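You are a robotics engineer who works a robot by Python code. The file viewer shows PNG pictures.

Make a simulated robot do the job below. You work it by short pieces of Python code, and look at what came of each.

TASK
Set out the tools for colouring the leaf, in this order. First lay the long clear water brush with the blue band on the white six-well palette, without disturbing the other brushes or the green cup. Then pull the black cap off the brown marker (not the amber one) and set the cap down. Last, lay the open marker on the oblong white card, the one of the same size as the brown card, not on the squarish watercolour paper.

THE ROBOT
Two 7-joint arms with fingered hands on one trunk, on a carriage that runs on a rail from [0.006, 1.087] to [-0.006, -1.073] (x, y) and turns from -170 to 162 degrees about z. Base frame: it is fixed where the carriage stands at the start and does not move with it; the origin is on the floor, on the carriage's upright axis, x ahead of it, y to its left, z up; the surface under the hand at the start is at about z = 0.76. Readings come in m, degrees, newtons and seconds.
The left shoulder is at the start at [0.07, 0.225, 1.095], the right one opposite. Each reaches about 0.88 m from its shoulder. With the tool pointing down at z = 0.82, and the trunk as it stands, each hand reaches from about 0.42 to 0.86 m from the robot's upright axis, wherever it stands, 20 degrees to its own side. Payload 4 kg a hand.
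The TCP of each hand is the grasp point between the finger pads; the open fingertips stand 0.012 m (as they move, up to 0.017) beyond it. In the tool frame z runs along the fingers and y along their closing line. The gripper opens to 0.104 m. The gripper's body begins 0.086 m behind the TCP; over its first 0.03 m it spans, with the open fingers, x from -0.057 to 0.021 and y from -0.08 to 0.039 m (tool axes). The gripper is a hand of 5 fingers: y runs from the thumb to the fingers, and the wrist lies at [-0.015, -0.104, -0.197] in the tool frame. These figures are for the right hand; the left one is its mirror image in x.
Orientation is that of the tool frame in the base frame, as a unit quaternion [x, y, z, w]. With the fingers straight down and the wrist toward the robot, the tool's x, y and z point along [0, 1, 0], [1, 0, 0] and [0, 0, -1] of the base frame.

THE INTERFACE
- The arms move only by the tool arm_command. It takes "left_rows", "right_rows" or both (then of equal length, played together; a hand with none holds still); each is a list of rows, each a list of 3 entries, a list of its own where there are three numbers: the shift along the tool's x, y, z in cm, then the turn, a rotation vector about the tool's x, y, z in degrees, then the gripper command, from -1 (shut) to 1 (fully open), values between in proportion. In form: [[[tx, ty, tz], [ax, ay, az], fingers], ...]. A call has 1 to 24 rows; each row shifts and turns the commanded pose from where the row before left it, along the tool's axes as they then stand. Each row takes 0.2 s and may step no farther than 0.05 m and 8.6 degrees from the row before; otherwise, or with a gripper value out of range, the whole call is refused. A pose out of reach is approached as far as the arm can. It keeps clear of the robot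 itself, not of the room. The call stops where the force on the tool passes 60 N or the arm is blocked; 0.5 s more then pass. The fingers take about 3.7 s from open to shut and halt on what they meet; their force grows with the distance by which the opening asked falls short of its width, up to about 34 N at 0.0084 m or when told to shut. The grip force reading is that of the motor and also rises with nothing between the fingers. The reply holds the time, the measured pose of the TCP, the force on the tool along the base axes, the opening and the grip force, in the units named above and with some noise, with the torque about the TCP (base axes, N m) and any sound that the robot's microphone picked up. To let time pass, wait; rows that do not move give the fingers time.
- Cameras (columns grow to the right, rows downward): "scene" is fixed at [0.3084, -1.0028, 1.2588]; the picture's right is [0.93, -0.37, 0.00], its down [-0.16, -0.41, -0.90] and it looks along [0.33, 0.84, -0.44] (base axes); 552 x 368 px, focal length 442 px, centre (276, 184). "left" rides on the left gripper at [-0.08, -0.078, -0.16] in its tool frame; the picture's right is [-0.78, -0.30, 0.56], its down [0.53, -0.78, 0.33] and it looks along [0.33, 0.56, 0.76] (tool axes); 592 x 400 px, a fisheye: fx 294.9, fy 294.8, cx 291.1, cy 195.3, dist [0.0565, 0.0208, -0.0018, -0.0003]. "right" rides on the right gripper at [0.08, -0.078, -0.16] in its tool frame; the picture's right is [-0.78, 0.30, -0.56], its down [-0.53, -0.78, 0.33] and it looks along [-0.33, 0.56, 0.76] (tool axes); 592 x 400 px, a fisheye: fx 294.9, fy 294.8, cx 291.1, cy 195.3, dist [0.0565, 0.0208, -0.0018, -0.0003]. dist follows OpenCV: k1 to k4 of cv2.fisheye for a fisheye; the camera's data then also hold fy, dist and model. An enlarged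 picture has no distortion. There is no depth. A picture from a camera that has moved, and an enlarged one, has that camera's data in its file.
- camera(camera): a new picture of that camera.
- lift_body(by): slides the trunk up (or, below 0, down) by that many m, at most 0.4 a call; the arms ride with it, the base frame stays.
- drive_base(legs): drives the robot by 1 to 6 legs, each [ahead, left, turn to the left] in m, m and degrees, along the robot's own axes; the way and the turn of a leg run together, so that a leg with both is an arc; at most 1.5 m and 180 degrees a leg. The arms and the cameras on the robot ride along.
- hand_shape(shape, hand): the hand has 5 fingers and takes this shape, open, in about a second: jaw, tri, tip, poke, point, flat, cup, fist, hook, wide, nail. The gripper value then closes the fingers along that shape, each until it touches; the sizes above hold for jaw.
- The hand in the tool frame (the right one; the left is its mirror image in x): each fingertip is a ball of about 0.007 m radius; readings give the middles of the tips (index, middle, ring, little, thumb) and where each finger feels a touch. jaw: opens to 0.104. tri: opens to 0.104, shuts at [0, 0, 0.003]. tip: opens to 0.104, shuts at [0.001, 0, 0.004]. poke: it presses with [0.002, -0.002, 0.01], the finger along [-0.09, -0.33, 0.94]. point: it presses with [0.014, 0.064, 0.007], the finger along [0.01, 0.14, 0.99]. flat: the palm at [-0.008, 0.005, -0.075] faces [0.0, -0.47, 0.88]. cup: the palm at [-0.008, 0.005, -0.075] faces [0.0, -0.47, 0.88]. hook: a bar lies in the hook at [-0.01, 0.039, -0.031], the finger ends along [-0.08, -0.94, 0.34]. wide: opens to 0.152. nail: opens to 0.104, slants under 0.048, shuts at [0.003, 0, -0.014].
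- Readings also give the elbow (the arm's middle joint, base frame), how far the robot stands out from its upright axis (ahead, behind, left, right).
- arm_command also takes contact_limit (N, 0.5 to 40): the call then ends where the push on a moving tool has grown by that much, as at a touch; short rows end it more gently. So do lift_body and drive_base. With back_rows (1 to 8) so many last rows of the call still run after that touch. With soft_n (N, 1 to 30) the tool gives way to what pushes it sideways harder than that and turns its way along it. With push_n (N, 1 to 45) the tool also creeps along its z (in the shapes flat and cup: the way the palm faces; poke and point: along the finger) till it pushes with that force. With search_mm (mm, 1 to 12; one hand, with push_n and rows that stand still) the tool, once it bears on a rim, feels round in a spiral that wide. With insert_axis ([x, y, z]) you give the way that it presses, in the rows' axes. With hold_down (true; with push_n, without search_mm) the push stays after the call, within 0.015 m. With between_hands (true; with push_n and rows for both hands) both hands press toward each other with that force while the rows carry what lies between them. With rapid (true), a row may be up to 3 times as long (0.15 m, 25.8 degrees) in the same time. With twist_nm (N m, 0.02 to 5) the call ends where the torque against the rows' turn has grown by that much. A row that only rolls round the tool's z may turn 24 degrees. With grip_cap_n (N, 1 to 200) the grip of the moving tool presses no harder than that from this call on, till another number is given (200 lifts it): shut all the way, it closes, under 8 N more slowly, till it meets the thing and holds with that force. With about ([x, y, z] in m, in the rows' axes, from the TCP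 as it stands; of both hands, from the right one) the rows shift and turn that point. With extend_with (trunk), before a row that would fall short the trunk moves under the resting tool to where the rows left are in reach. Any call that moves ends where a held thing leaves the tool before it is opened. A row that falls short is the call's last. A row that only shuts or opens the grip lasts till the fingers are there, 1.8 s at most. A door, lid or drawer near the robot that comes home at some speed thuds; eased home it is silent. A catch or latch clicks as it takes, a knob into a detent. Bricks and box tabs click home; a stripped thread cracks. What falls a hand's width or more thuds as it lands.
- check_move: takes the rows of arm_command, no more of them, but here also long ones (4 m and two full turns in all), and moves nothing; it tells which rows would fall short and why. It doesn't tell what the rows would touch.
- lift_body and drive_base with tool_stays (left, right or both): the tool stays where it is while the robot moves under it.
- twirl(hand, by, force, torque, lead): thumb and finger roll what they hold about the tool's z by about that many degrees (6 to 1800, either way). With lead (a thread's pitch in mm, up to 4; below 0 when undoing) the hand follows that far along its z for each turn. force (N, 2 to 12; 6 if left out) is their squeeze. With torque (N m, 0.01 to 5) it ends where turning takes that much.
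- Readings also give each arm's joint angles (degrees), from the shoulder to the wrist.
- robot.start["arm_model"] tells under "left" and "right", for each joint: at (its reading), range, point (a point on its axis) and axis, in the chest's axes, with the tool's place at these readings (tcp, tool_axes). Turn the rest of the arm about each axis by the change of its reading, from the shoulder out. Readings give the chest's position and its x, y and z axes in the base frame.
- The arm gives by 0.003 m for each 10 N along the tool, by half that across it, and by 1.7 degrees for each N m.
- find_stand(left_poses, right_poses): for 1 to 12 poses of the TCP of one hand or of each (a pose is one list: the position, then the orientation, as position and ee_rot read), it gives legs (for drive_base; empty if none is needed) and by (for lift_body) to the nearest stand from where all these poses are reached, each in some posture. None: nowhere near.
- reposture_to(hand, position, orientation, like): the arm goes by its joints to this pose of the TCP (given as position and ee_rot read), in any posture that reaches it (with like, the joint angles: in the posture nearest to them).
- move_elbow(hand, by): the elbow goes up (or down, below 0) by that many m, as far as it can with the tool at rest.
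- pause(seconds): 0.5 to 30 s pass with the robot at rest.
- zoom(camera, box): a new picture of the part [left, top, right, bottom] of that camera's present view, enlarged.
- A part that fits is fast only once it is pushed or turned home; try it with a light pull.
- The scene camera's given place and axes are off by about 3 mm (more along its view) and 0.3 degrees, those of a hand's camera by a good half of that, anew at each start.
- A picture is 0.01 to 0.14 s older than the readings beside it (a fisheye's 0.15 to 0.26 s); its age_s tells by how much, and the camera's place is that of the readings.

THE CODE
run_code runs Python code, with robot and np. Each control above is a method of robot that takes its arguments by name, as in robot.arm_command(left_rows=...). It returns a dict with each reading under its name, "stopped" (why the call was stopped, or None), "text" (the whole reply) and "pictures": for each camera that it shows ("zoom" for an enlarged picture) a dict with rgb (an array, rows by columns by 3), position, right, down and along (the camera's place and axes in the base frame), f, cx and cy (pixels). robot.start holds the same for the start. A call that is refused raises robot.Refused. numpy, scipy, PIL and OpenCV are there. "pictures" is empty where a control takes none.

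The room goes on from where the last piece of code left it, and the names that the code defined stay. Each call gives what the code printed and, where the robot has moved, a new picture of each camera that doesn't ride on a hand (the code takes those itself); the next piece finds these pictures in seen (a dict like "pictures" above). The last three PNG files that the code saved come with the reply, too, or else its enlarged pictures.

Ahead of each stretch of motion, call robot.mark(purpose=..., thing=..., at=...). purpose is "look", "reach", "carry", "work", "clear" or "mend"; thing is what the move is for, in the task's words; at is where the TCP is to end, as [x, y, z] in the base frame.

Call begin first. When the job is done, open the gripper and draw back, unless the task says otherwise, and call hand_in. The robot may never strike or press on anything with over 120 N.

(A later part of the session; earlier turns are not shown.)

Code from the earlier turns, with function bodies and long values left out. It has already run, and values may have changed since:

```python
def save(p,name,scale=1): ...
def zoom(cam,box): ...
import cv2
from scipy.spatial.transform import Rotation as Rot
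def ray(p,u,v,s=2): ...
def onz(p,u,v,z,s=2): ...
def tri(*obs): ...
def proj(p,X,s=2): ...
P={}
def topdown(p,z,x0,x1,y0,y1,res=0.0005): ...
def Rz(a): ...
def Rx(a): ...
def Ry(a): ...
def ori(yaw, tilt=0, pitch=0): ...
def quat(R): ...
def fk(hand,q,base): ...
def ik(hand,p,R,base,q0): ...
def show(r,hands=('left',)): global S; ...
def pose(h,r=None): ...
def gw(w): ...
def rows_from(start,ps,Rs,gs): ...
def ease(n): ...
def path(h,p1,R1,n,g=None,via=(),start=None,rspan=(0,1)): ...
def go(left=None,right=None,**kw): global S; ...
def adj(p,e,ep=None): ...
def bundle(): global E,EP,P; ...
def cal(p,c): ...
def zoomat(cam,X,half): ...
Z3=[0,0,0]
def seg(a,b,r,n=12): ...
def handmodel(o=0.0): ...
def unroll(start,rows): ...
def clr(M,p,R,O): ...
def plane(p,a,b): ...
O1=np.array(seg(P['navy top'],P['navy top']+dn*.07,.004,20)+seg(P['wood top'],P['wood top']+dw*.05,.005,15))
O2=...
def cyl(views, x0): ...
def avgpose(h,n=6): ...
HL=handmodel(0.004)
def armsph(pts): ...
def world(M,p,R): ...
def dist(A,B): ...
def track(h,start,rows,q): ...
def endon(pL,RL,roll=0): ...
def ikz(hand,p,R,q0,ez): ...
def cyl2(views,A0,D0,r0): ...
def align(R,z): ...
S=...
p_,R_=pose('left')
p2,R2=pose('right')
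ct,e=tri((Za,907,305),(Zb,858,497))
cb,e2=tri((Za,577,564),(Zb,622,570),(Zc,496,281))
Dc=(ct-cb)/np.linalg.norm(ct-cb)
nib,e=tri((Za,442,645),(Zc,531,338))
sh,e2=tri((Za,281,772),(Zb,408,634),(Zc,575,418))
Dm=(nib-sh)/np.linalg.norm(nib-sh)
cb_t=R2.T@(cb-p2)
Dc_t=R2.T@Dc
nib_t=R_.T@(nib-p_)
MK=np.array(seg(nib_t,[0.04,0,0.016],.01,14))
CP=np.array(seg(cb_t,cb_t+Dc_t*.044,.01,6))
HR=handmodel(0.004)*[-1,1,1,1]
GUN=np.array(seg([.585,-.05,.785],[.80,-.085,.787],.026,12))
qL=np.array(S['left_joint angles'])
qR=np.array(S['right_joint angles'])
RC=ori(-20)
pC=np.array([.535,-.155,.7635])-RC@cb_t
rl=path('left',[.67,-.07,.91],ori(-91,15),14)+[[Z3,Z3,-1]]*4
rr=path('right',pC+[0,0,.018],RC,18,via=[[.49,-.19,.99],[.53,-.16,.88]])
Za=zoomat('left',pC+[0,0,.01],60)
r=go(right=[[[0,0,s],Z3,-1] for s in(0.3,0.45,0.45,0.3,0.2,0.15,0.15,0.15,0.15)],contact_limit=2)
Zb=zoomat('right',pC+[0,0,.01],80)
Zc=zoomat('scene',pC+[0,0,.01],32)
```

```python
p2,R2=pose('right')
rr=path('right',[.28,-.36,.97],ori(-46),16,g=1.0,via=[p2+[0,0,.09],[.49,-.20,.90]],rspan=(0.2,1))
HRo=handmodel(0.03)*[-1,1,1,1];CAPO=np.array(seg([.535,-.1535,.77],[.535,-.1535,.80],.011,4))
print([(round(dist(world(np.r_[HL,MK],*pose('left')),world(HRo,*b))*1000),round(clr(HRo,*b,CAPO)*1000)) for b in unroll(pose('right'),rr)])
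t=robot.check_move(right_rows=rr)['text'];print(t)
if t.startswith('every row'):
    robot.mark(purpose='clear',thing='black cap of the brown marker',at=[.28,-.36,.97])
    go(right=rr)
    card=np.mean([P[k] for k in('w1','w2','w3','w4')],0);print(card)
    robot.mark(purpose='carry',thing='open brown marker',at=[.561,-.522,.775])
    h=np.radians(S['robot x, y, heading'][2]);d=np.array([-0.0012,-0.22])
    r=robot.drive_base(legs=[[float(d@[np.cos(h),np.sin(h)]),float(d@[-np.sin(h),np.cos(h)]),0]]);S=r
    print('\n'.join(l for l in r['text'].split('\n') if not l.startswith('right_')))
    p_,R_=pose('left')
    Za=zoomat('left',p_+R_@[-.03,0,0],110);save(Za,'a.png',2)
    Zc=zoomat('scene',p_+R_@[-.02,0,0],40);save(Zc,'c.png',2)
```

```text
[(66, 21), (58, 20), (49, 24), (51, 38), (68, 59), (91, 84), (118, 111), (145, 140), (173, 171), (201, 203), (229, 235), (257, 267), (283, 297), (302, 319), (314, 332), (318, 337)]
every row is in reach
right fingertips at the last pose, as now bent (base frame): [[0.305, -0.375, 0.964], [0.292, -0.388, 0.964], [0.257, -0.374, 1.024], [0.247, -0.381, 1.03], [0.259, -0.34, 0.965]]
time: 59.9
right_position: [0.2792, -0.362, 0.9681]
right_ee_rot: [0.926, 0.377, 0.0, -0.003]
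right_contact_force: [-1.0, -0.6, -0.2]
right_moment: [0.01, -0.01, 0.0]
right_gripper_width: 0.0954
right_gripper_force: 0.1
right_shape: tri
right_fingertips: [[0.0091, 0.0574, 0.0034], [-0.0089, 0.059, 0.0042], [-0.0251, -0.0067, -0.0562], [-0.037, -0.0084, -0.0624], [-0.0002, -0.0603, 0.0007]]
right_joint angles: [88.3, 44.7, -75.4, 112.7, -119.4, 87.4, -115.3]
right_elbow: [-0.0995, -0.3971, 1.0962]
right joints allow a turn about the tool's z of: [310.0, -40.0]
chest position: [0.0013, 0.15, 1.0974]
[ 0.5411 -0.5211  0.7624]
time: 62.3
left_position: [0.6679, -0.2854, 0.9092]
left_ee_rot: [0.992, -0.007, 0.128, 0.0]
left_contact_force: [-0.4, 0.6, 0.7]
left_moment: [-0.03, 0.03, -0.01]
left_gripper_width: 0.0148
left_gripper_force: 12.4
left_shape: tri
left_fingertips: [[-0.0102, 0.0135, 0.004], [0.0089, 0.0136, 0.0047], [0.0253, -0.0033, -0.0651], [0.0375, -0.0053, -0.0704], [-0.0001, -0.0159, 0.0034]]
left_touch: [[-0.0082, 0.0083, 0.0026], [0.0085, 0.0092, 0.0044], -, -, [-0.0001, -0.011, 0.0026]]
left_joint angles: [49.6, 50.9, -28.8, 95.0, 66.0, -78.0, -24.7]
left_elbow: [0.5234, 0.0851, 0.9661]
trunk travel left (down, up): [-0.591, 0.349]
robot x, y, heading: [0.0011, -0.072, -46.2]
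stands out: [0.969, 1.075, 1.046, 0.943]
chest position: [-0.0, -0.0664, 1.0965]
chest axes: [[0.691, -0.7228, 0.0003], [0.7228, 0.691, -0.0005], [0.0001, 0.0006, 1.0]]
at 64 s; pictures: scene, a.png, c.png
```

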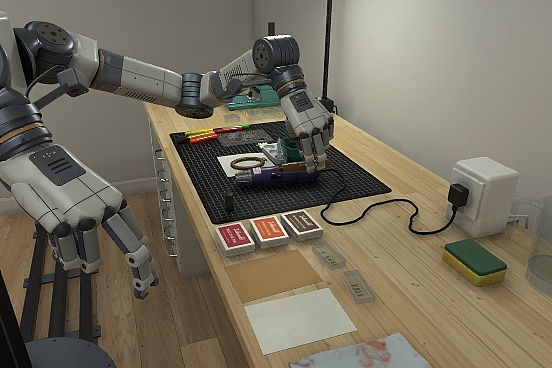

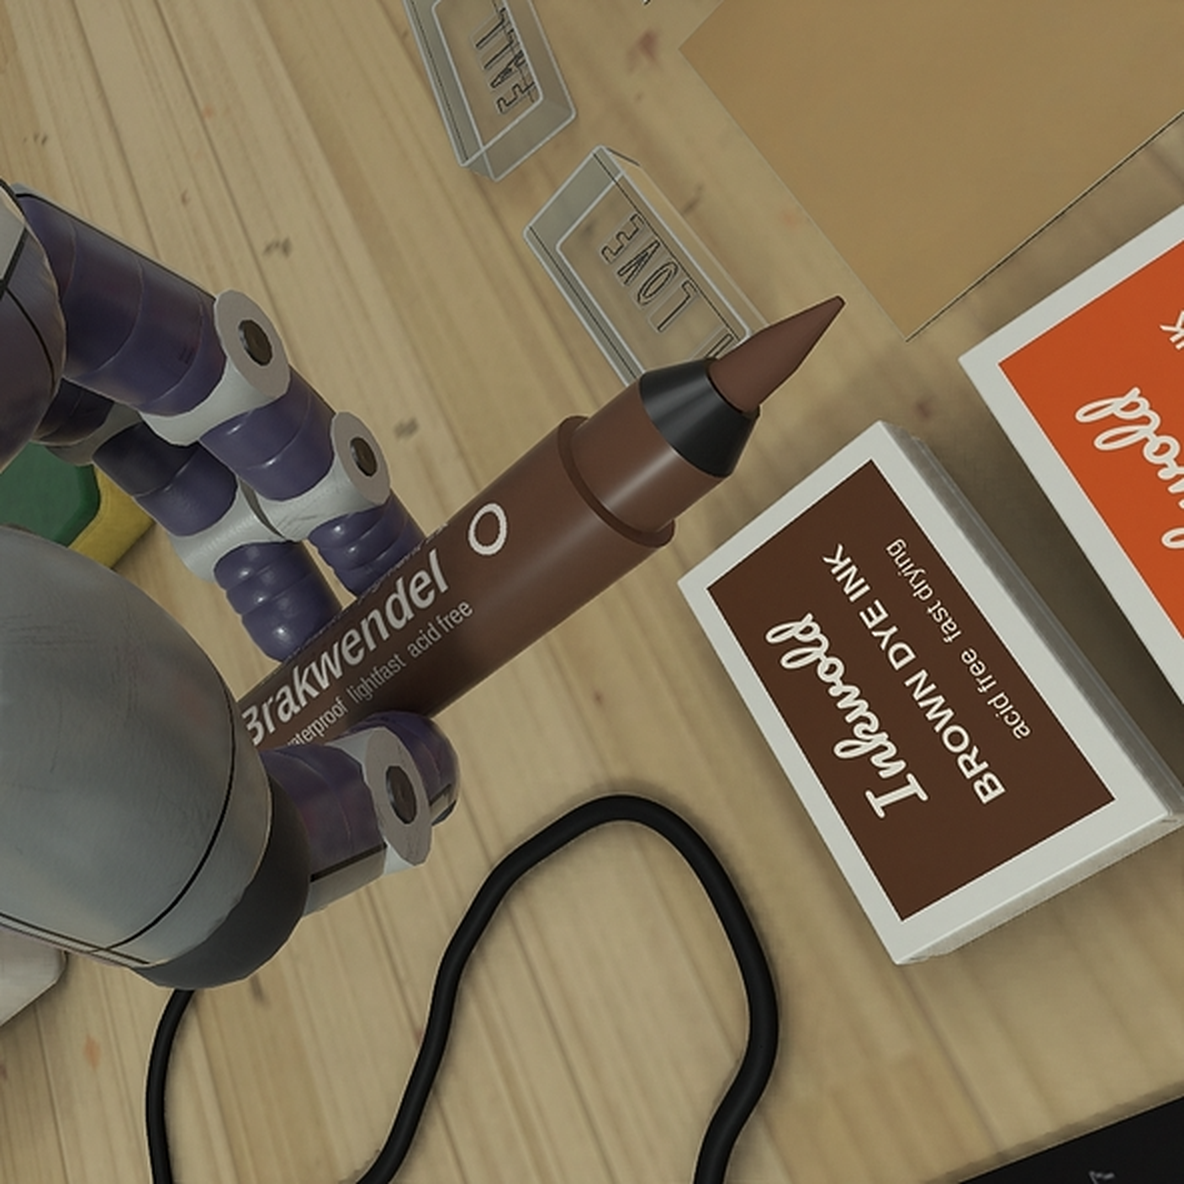

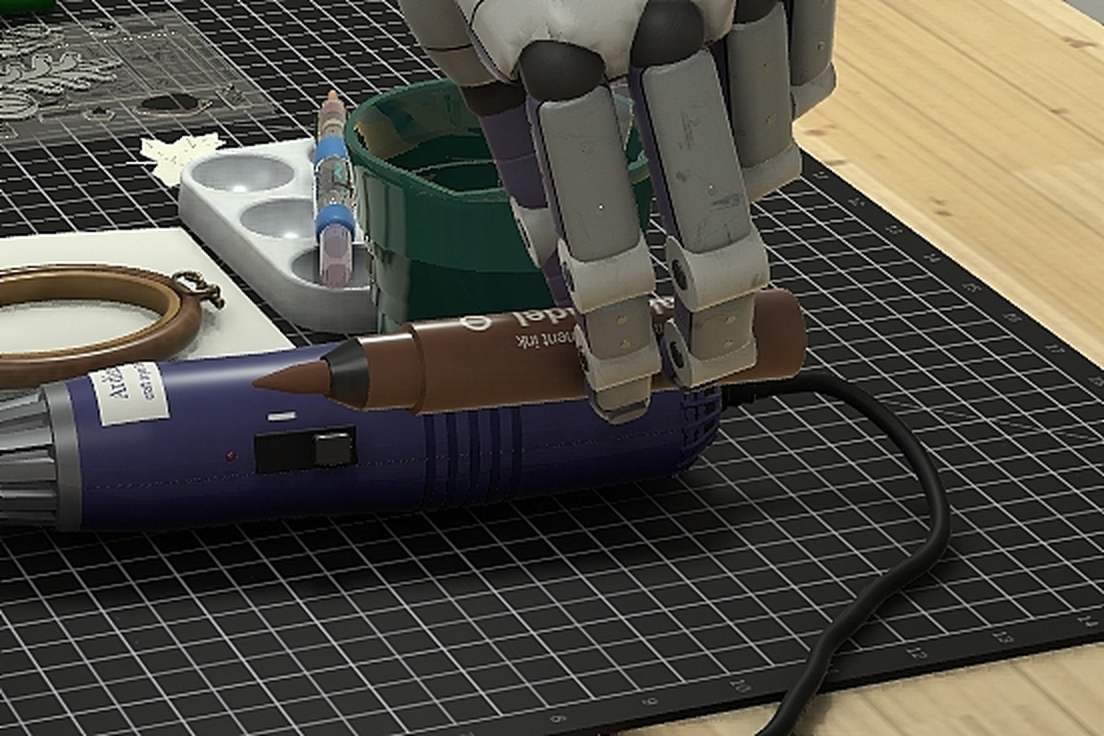

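```python
p_,R_=pose('left')
nib,e=tri((Za,842,299),(Zc,255,383));print(nib,e)
A,Dm,f=cyl2([(Za,[((566,420),(662,548)),((330,628),(433,718)),((839,296),(845,302))]),(Zc,[((408,323),(421,415)),((778,288),(790,378)),((255,381),(255,385))])],nib,np.array([-1.,0,0]),.01)
print(A,Dm,f)
o,d=ray(Zc,800,332);tt=np.linalg.lstsq(np.c_[d,Dm],A-o,rcond=None)[0];print('length',tt[1])
LM=abs(tt[1]);mid_t=R_.T@(A-Dm*LM/2-p_);Dm_t=R_.T@Dm;print(mid_t,Dm_t)
cd=(P['w1']+P['w4']-P['w2']-P['w3']);cd[2]=0;cd/=np.linalg.norm(cd)
a=np.cross(Dm,cd);RK=Rot.from_rotvec(a).as_matrix()@R_
pK=card+[0,0,0.0097]-RK@mid_t;print(pK,np.degrees(a))
base=(*S['chest position'],-46.3)
rl=path('left',pK+[0,0,.02],RK,13,via=[[.58,-.49,.89]])
q=np.array(S['left_joint angles'])
for p,R in unroll(pose('left'),rl)+[(pK,RK)]:
    q,e=ik('left',p,R,base,q);Aa=fk('left',q,base)[2];print(p,Aa[3],round(dist(armsph(Aa),np.r_[CAPO,GUN])*1000))
print(robot.check_move(left_rows=rl+rows_from((pK+[0,0,.02],RK),[pK],[RK],[-1]))['text'])
```

```text
[ 0.5844 -0.2816  0.9107] [0.2 0.2]
[ 0.5844 -0.2817  0.9106] [-0.9983  0.0381  0.0451] [ 0.0198 -0.0085 -0.0114  0.1445 -0.0422 -0.1023]
length 0.12491428643756332
[-0.0208 -0.001  -0.004 ] [-0.9546 -0.0244 -0.297 ]
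[ 0.5621 -0.5225  0.7745] [-0.1039 -2.5804 -0.1183]
[ 0.6657 -0.2904  0.9087] [0.5219 0.0815 0.9644] 149
[ 0.6599 -0.3039  0.9073] [0.5223 0.0703 0.9621] 142
[ 0.6506 -0.3257  0.9044] [0.5221 0.0519 0.9587] 130
[ 0.6388 -0.3528  0.9   ] [0.5206 0.0288 0.9549] 117
[ 0.6272 -0.3796  0.8942] [0.5175 0.0059 0.9517] 107
[ 0.6156 -0.4062  0.8868] [ 0.5129 -0.0165  0.9487] 101
[ 0.6041 -0.4321  0.8775] [ 0.5067 -0.0381  0.9458] 98
[ 0.593  -0.4571  0.8657] [ 0.499  -0.0585  0.9428] 99
[ 0.5823 -0.4806  0.8506] [ 0.49   -0.0771  0.939 ] 99
[ 0.5727 -0.5012  0.8313] [ 0.48   -0.0929  0.9341] 91
[ 0.5663 -0.5144  0.8125] [ 0.4718 -0.1025  0.9289] 86
[ 0.5631 -0.5206  0.7996] [ 0.4669 -0.1067  0.925 ] 84
[ 0.5621 -0.5225  0.7945] [ 0.4652 -0.108   0.9235] 83
[ 0.5621 -0.5225  0.7745] [ 0.4611 -0.1063  0.9163] 79
every row is in reach
left fingertips at the last pose, as now bent (base frame): [[0.555, -0.536, 0.77], [0.572, -0.536, 0.775], [0.567, -0.519, 0.846], [0.577, -0.518, 0.855], [0.564, -0.507, 0.773]]
at 66 s; pictures: scene
```

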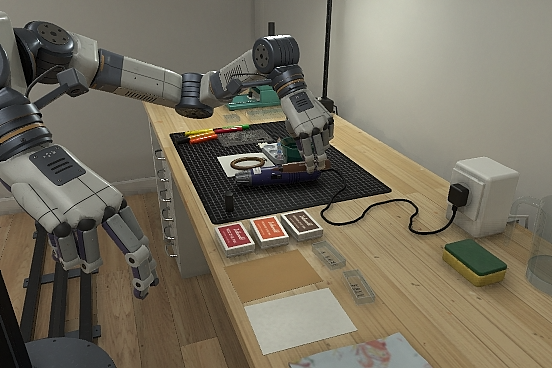

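```python
robot.mark(purpose='carry',thing='open brown marker',at=pK.tolist())
r=go(left=rl)
if not r['stopped']:
    r=go(left=path('left',pK-[0,0,.003],RK,8),contact_limit=2)
p_,R_=pose('left')
Za=zoomat('left',p_+R_@[-.03,0,0],130);save(Za,'a.png',2)
Zc=zoomat('scene',card,48);save(Zc,'c.png',2)
```

```text
time: 69.2
left_position: [0.5615, -0.5229, 0.7963]
left_ee_rot: [0.988, -0.005, 0.152, -0.001]
left_contact_force: [0.4, 1.0, 0.1]
left_moment: [-0.01, -0.01, 0.03]
left_gripper_width: 0.0147
left_gripper_force: 12.2
left_shape: tri
left_fingertips: [[-0.0102, 0.0135, 0.004], [0.0089, 0.0136, 0.0047], [0.0253, -0.0033, -0.0651], [0.0375, -0.0053, -0.0704], [0.001, -0.0157, 0.0028]]
left_touch: [[-0.0076, 0.0076, 0.0035], [0.0094, 0.0091, 0.0048], -, -, [-0.0003, -0.0111, 0.003]]
left_joint angles: [56.1, 16.5, -47.5, 71.3, 37.8, -65.3, -12.7]
left_elbow: [0.4653, -0.1088, 0.9234]
left joints allow a turn about the tool's z of: [60.0, -120.0]
chest position: [-0.0014, -0.068, 1.0966]
time: 71.5
left_position: [0.564, -0.522, 0.7766]
left_ee_rot: [0.988, -0.011, 0.152, 0.001]
left_contact_force: [-0.3, -0.7, 0.6]
left_moment: [-0.02, 0.01, -0.03]
left_gripper_width: 0.014
left_gripper_force: 12.1
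left_shape: tri
left_fingertips: [[-0.008, 0.0132, 0.004], [0.0089, 0.0136, 0.0047], [0.0253, -0.0033, -0.0651], [0.0375, -0.0053, -0.0704], [-0.0003, -0.0162, 0.0037]]
left_touch: [[-0.008, 0.0093, 0.0049], [0.0079, 0.0083, 0.0052], -, -, [-0.0002, -0.0115, 0.0031]]
left_joint angles: [54.6, 16.4, -47.7, 69.6, 37.8, -62.6, -14.1]
left_elbow: [0.4579, -0.1093, 0.9136]
left joints allow a turn about the tool's z of: [60.0, -120.0]
chest position: [-0.0017, -0.0679, 1.0965]
stopped in row 8 (left hand): the force on the tool changed by as much as was asked; the commanded pose now lies on the row's line, as far along as the tool got
at 73 s; pictures: scene, a.png, c.png
```

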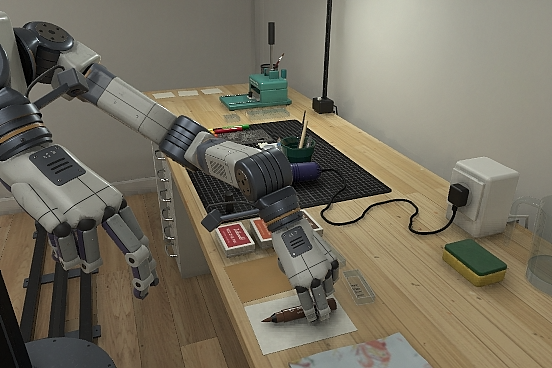

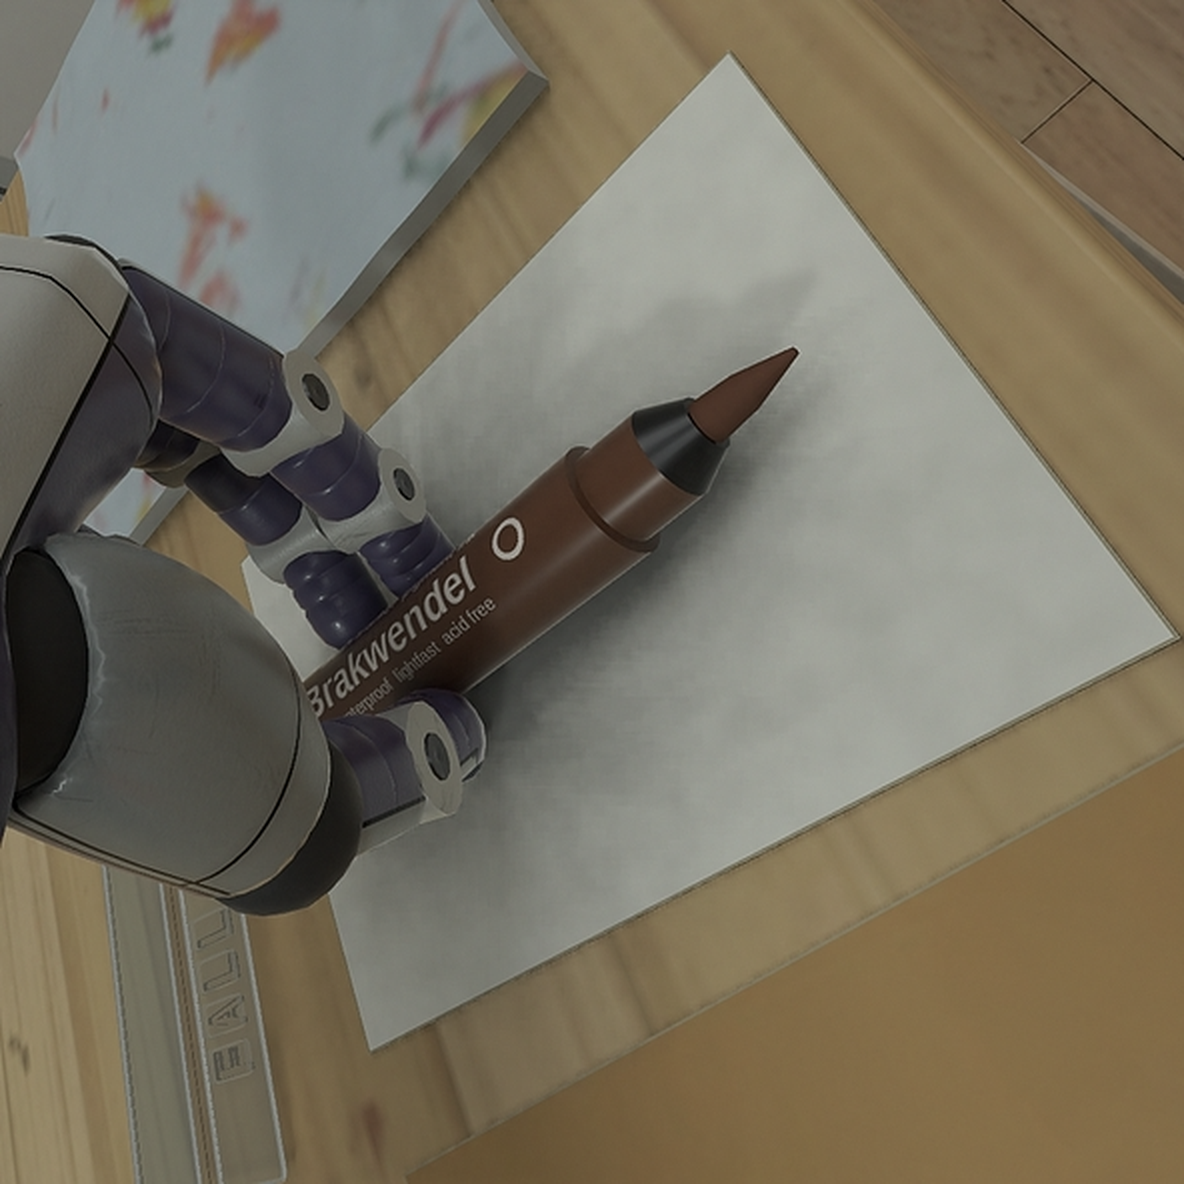

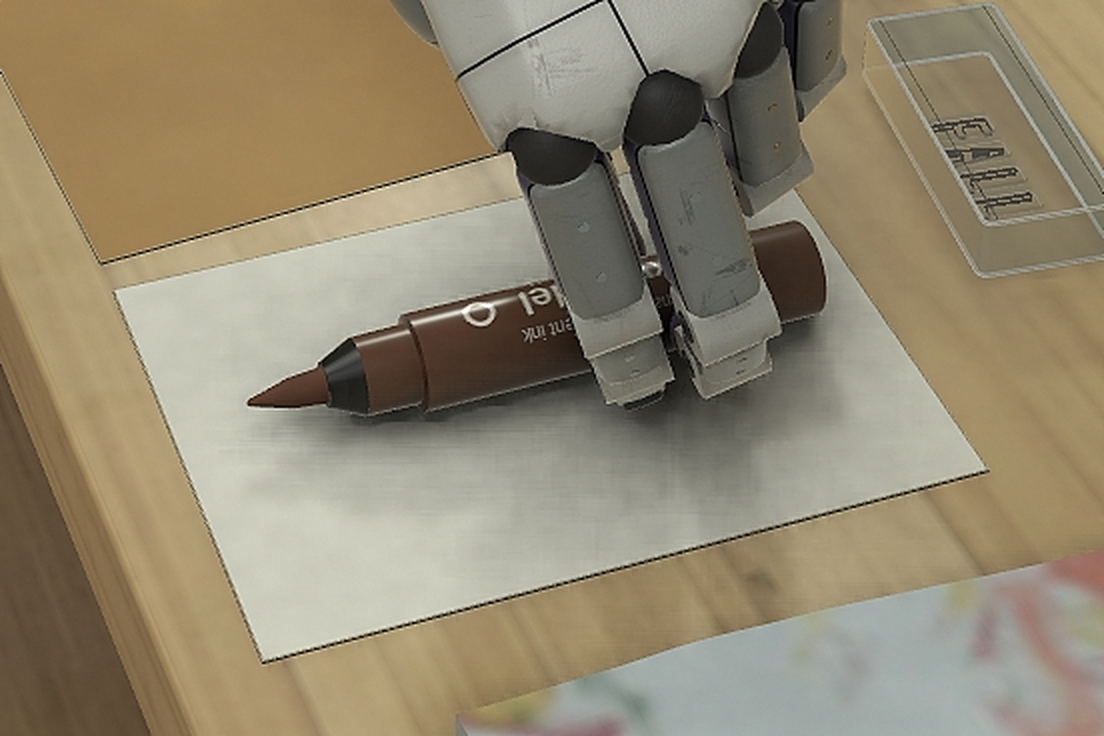

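```python
up=R_.T@np.array([0,0,1.])
robot.mark(purpose='clear',thing='open brown marker',at=[.53,-.40,.96])
go(left=[[(up*0.02).tolist(),Z3,gw(0.021)],[(up*0.02).tolist(),Z3,gw(0.021)],[(up*0.03).tolist(),Z3,gw(0.021)],[(up*0.05).tolist(),Z3,gw(0.025)],[(up*0.05).tolist(),Z3,gw(0.030)],[Z3,Z3,gw(0.036)]])
Za=zoomat('left',p_+R_@[-.03,0,0],130);save(Za,'a.png',2)
Zc=zoomat('scene',card,48);save(Zc,'c.png',2)
```

```text
time: 76.0
left_position: [0.5639, -0.5209, 0.7773]
left_ee_rot: [0.988, -0.01, 0.153, 0.0]
left_contact_force: [-0.6, 0.0, 0.2]
left_moment: [-0.01, -0.01, 0.01]
left_gripper_width: 0.0352
left_gripper_force: 0.1
left_shape: tri
left_fingertips: [[-0.0077, 0.025, 0.0047], [0.0082, 0.0254, 0.0031], [0.0252, -0.0074, -0.0558], [0.0355, -0.0079, -0.0616], [0.0001, -0.0257, 0.0032]]
left_joint angles: [54.7, 16.4, -47.6, 69.8, 37.8, -62.8, -14.0]
left_elbow: [0.4621, -0.1065, 0.9146]
left joints allow a turn about the tool's z of: [60.0, -120.0]
chest position: [-0.0015, -0.0679, 1.0966]
at 78 s; pictures: scene, a.png, c.png
```

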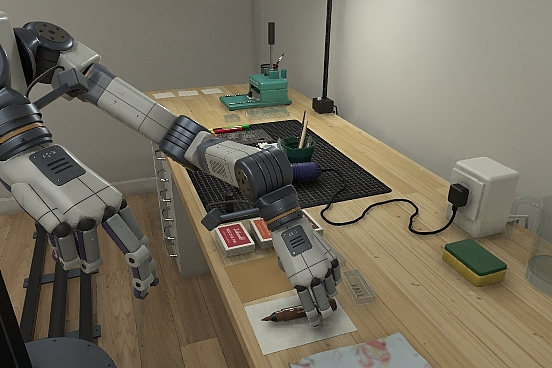

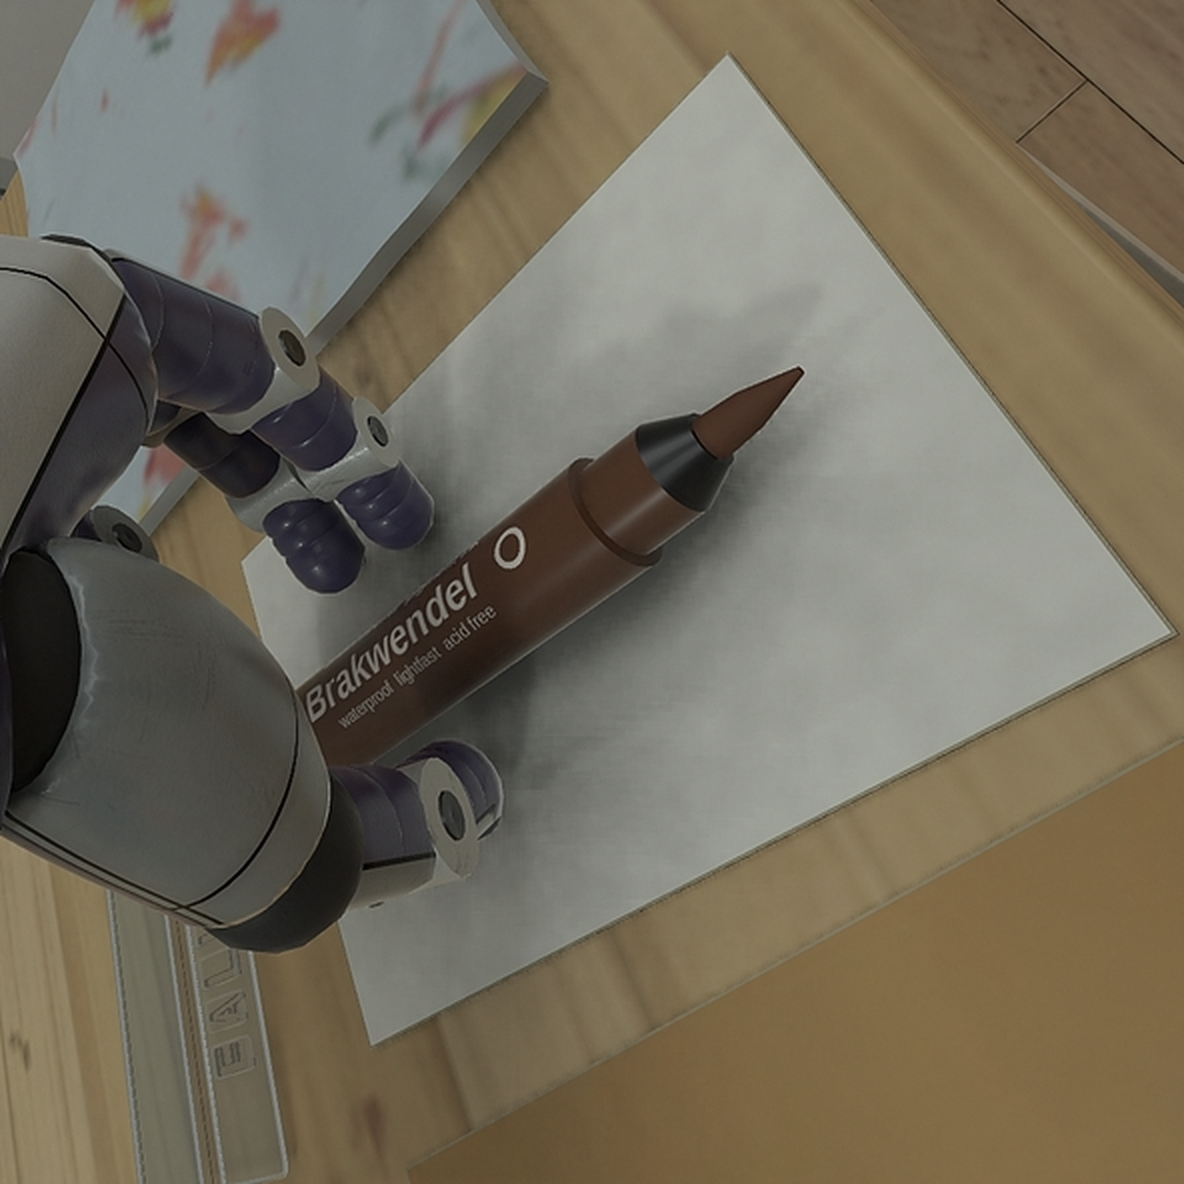

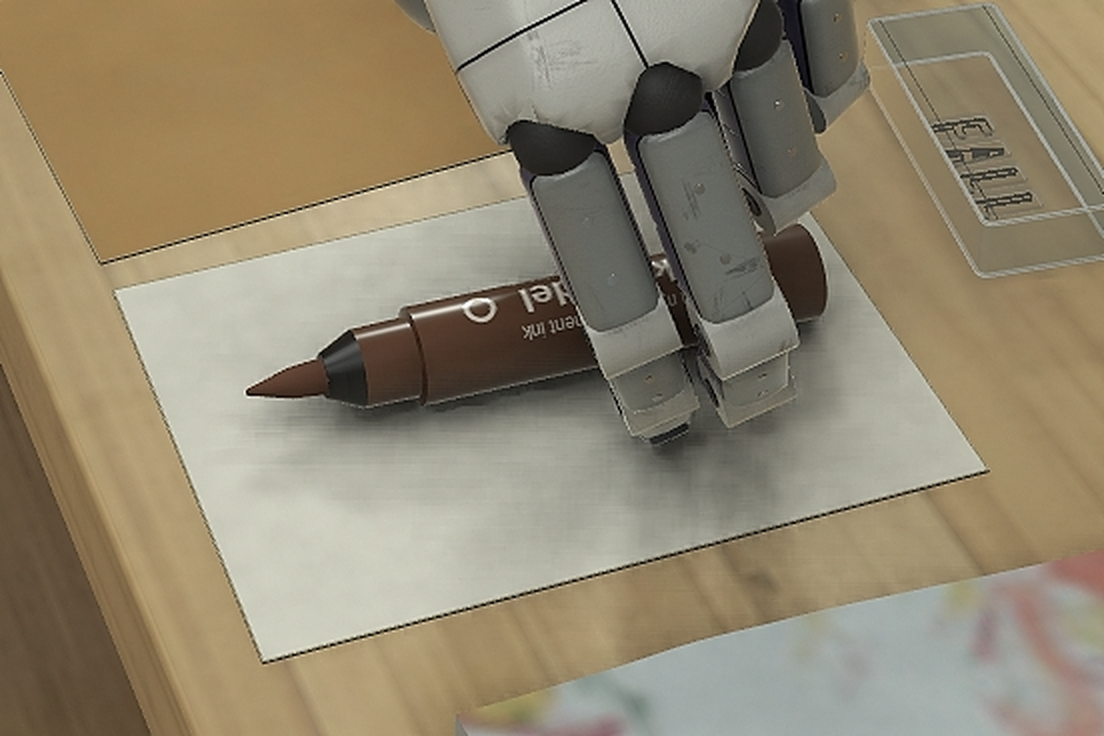

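```python
p_,R_=pose('left')
rl=path('left',[.545,-.47,1.0],R_,13,g=1.0,via=[p_+[0,0,.12]])
for r_ in rl[:2]: r_[2]=gw(0.036)
t=robot.check_move(left_rows=rl)['text'];print(t)
if t.startswith('every row'):
    robot.mark(purpose='clear',thing='open brown marker',at=[.545,-.47,1.0])
    go(left=rl)
    Z1=zoom('scene',[200,220,400,368])
    robot.pause(seconds=1.5)
    Z2=zoom('scene',[200,220,400,368]);save(Z2,'a.png',2)
    d=np.abs(cv2.GaussianBlur(Z1['rgb'],(3,3),0).astype(int)-cv2.GaussianBlur(Z2['rgb'],(3,3),0)).max(2);print('changed px',(d>30).sum())
    save(zoom('scene',[250,105,340,165]),'b.png',2)
    save(zoom('scene',[160,80,360,213]),'c.png',2)
```

```text
every row is in reach
left fingertips at the last pose, as now bent (base frame): [[0.539, -0.495, 0.994], [0.554, -0.495, 0.999], [0.553, -0.463, 1.061], [0.562, -0.462, 1.07], [0.547, -0.444, 0.998]]
time: 82.6
left_position: [0.5444, -0.4719, 1.0011]
left_ee_rot: [0.989, -0.009, 0.151, 0.005]
left_contact_force: [0.3, -0.6, 0.8]
left_moment: [-0.01, 0.02, -0.02]
left_gripper_width: 0.0949
left_gripper_force: 0.0
left_shape: tri
left_fingertips: [[-0.0087, 0.0593, 0.003], [0.008, 0.0593, 0.0038], [0.0252, -0.0074, -0.0558], [0.0355, -0.0079, -0.0616], [0.0003, -0.0598, 0.0003]]
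left_joint angles: [69.9, 20.9, -39.8, 87.0, 47.4, -90.7, -8.4]
left_elbow: [0.5042, -0.1119, 1.0002]
left joints allow a turn about the tool's z of: [90.0, -80.0]
chest position: [-0.0015, -0.0679, 1.0965]
changed px 0
at 86 s; pictures: scene, a.png, b.png, c.png
```

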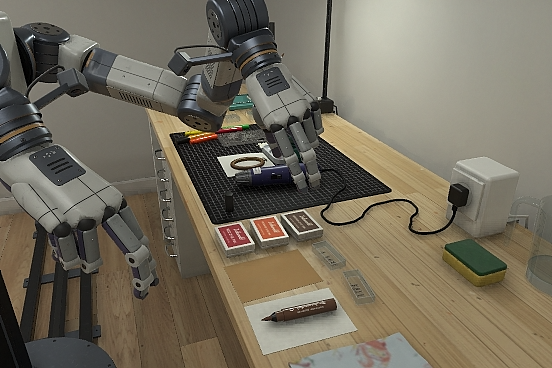

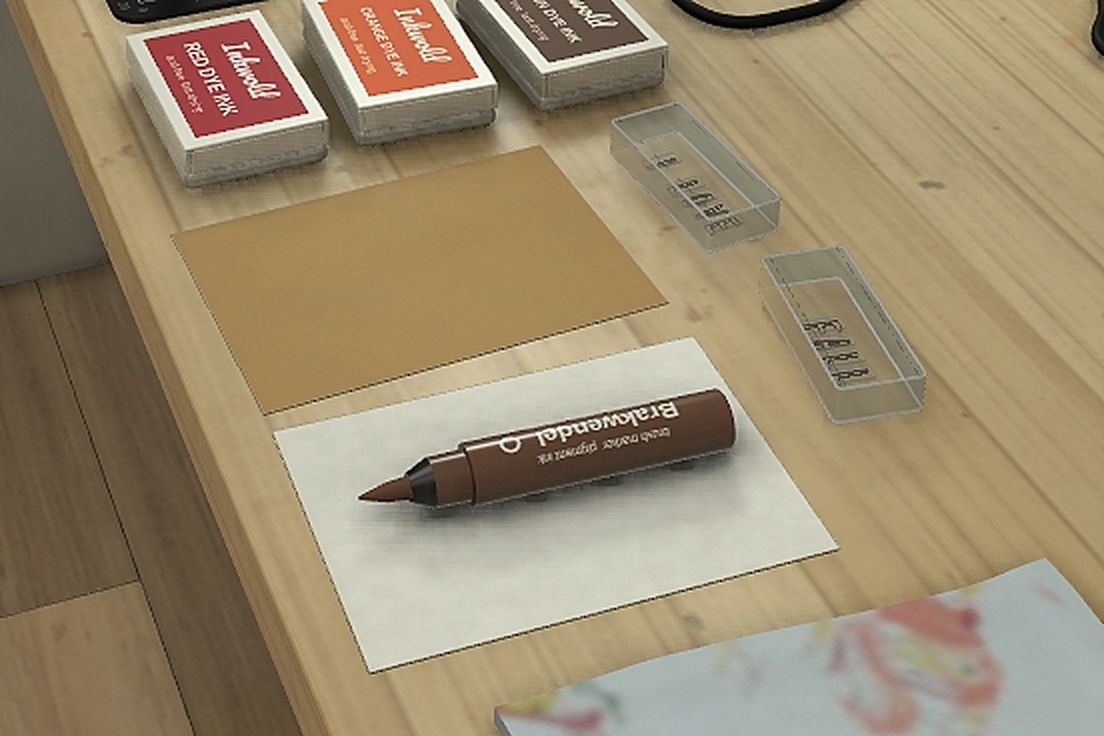

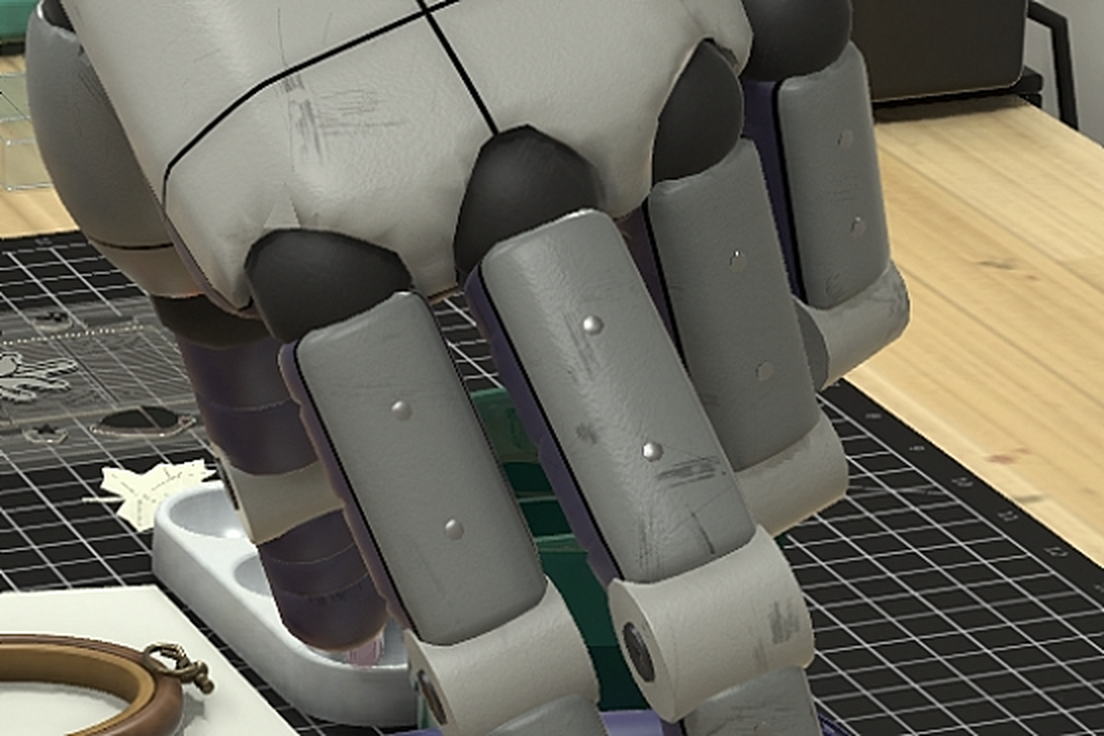

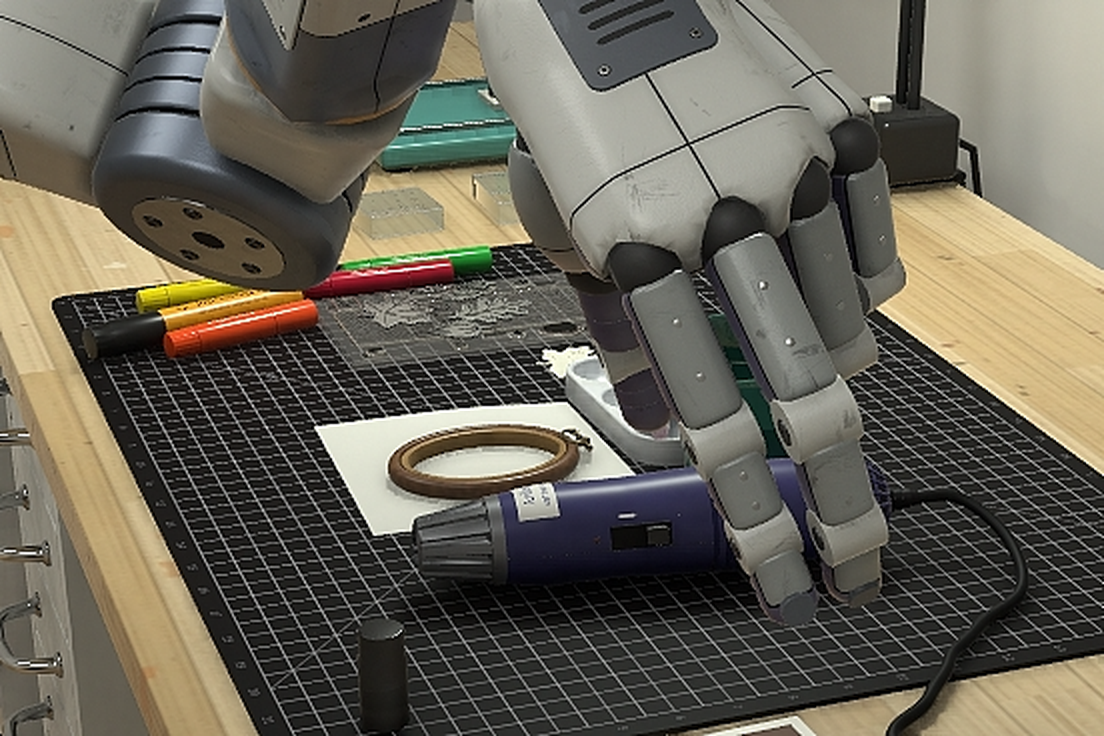

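Request:
hand_in()

```text
Handed in.
```

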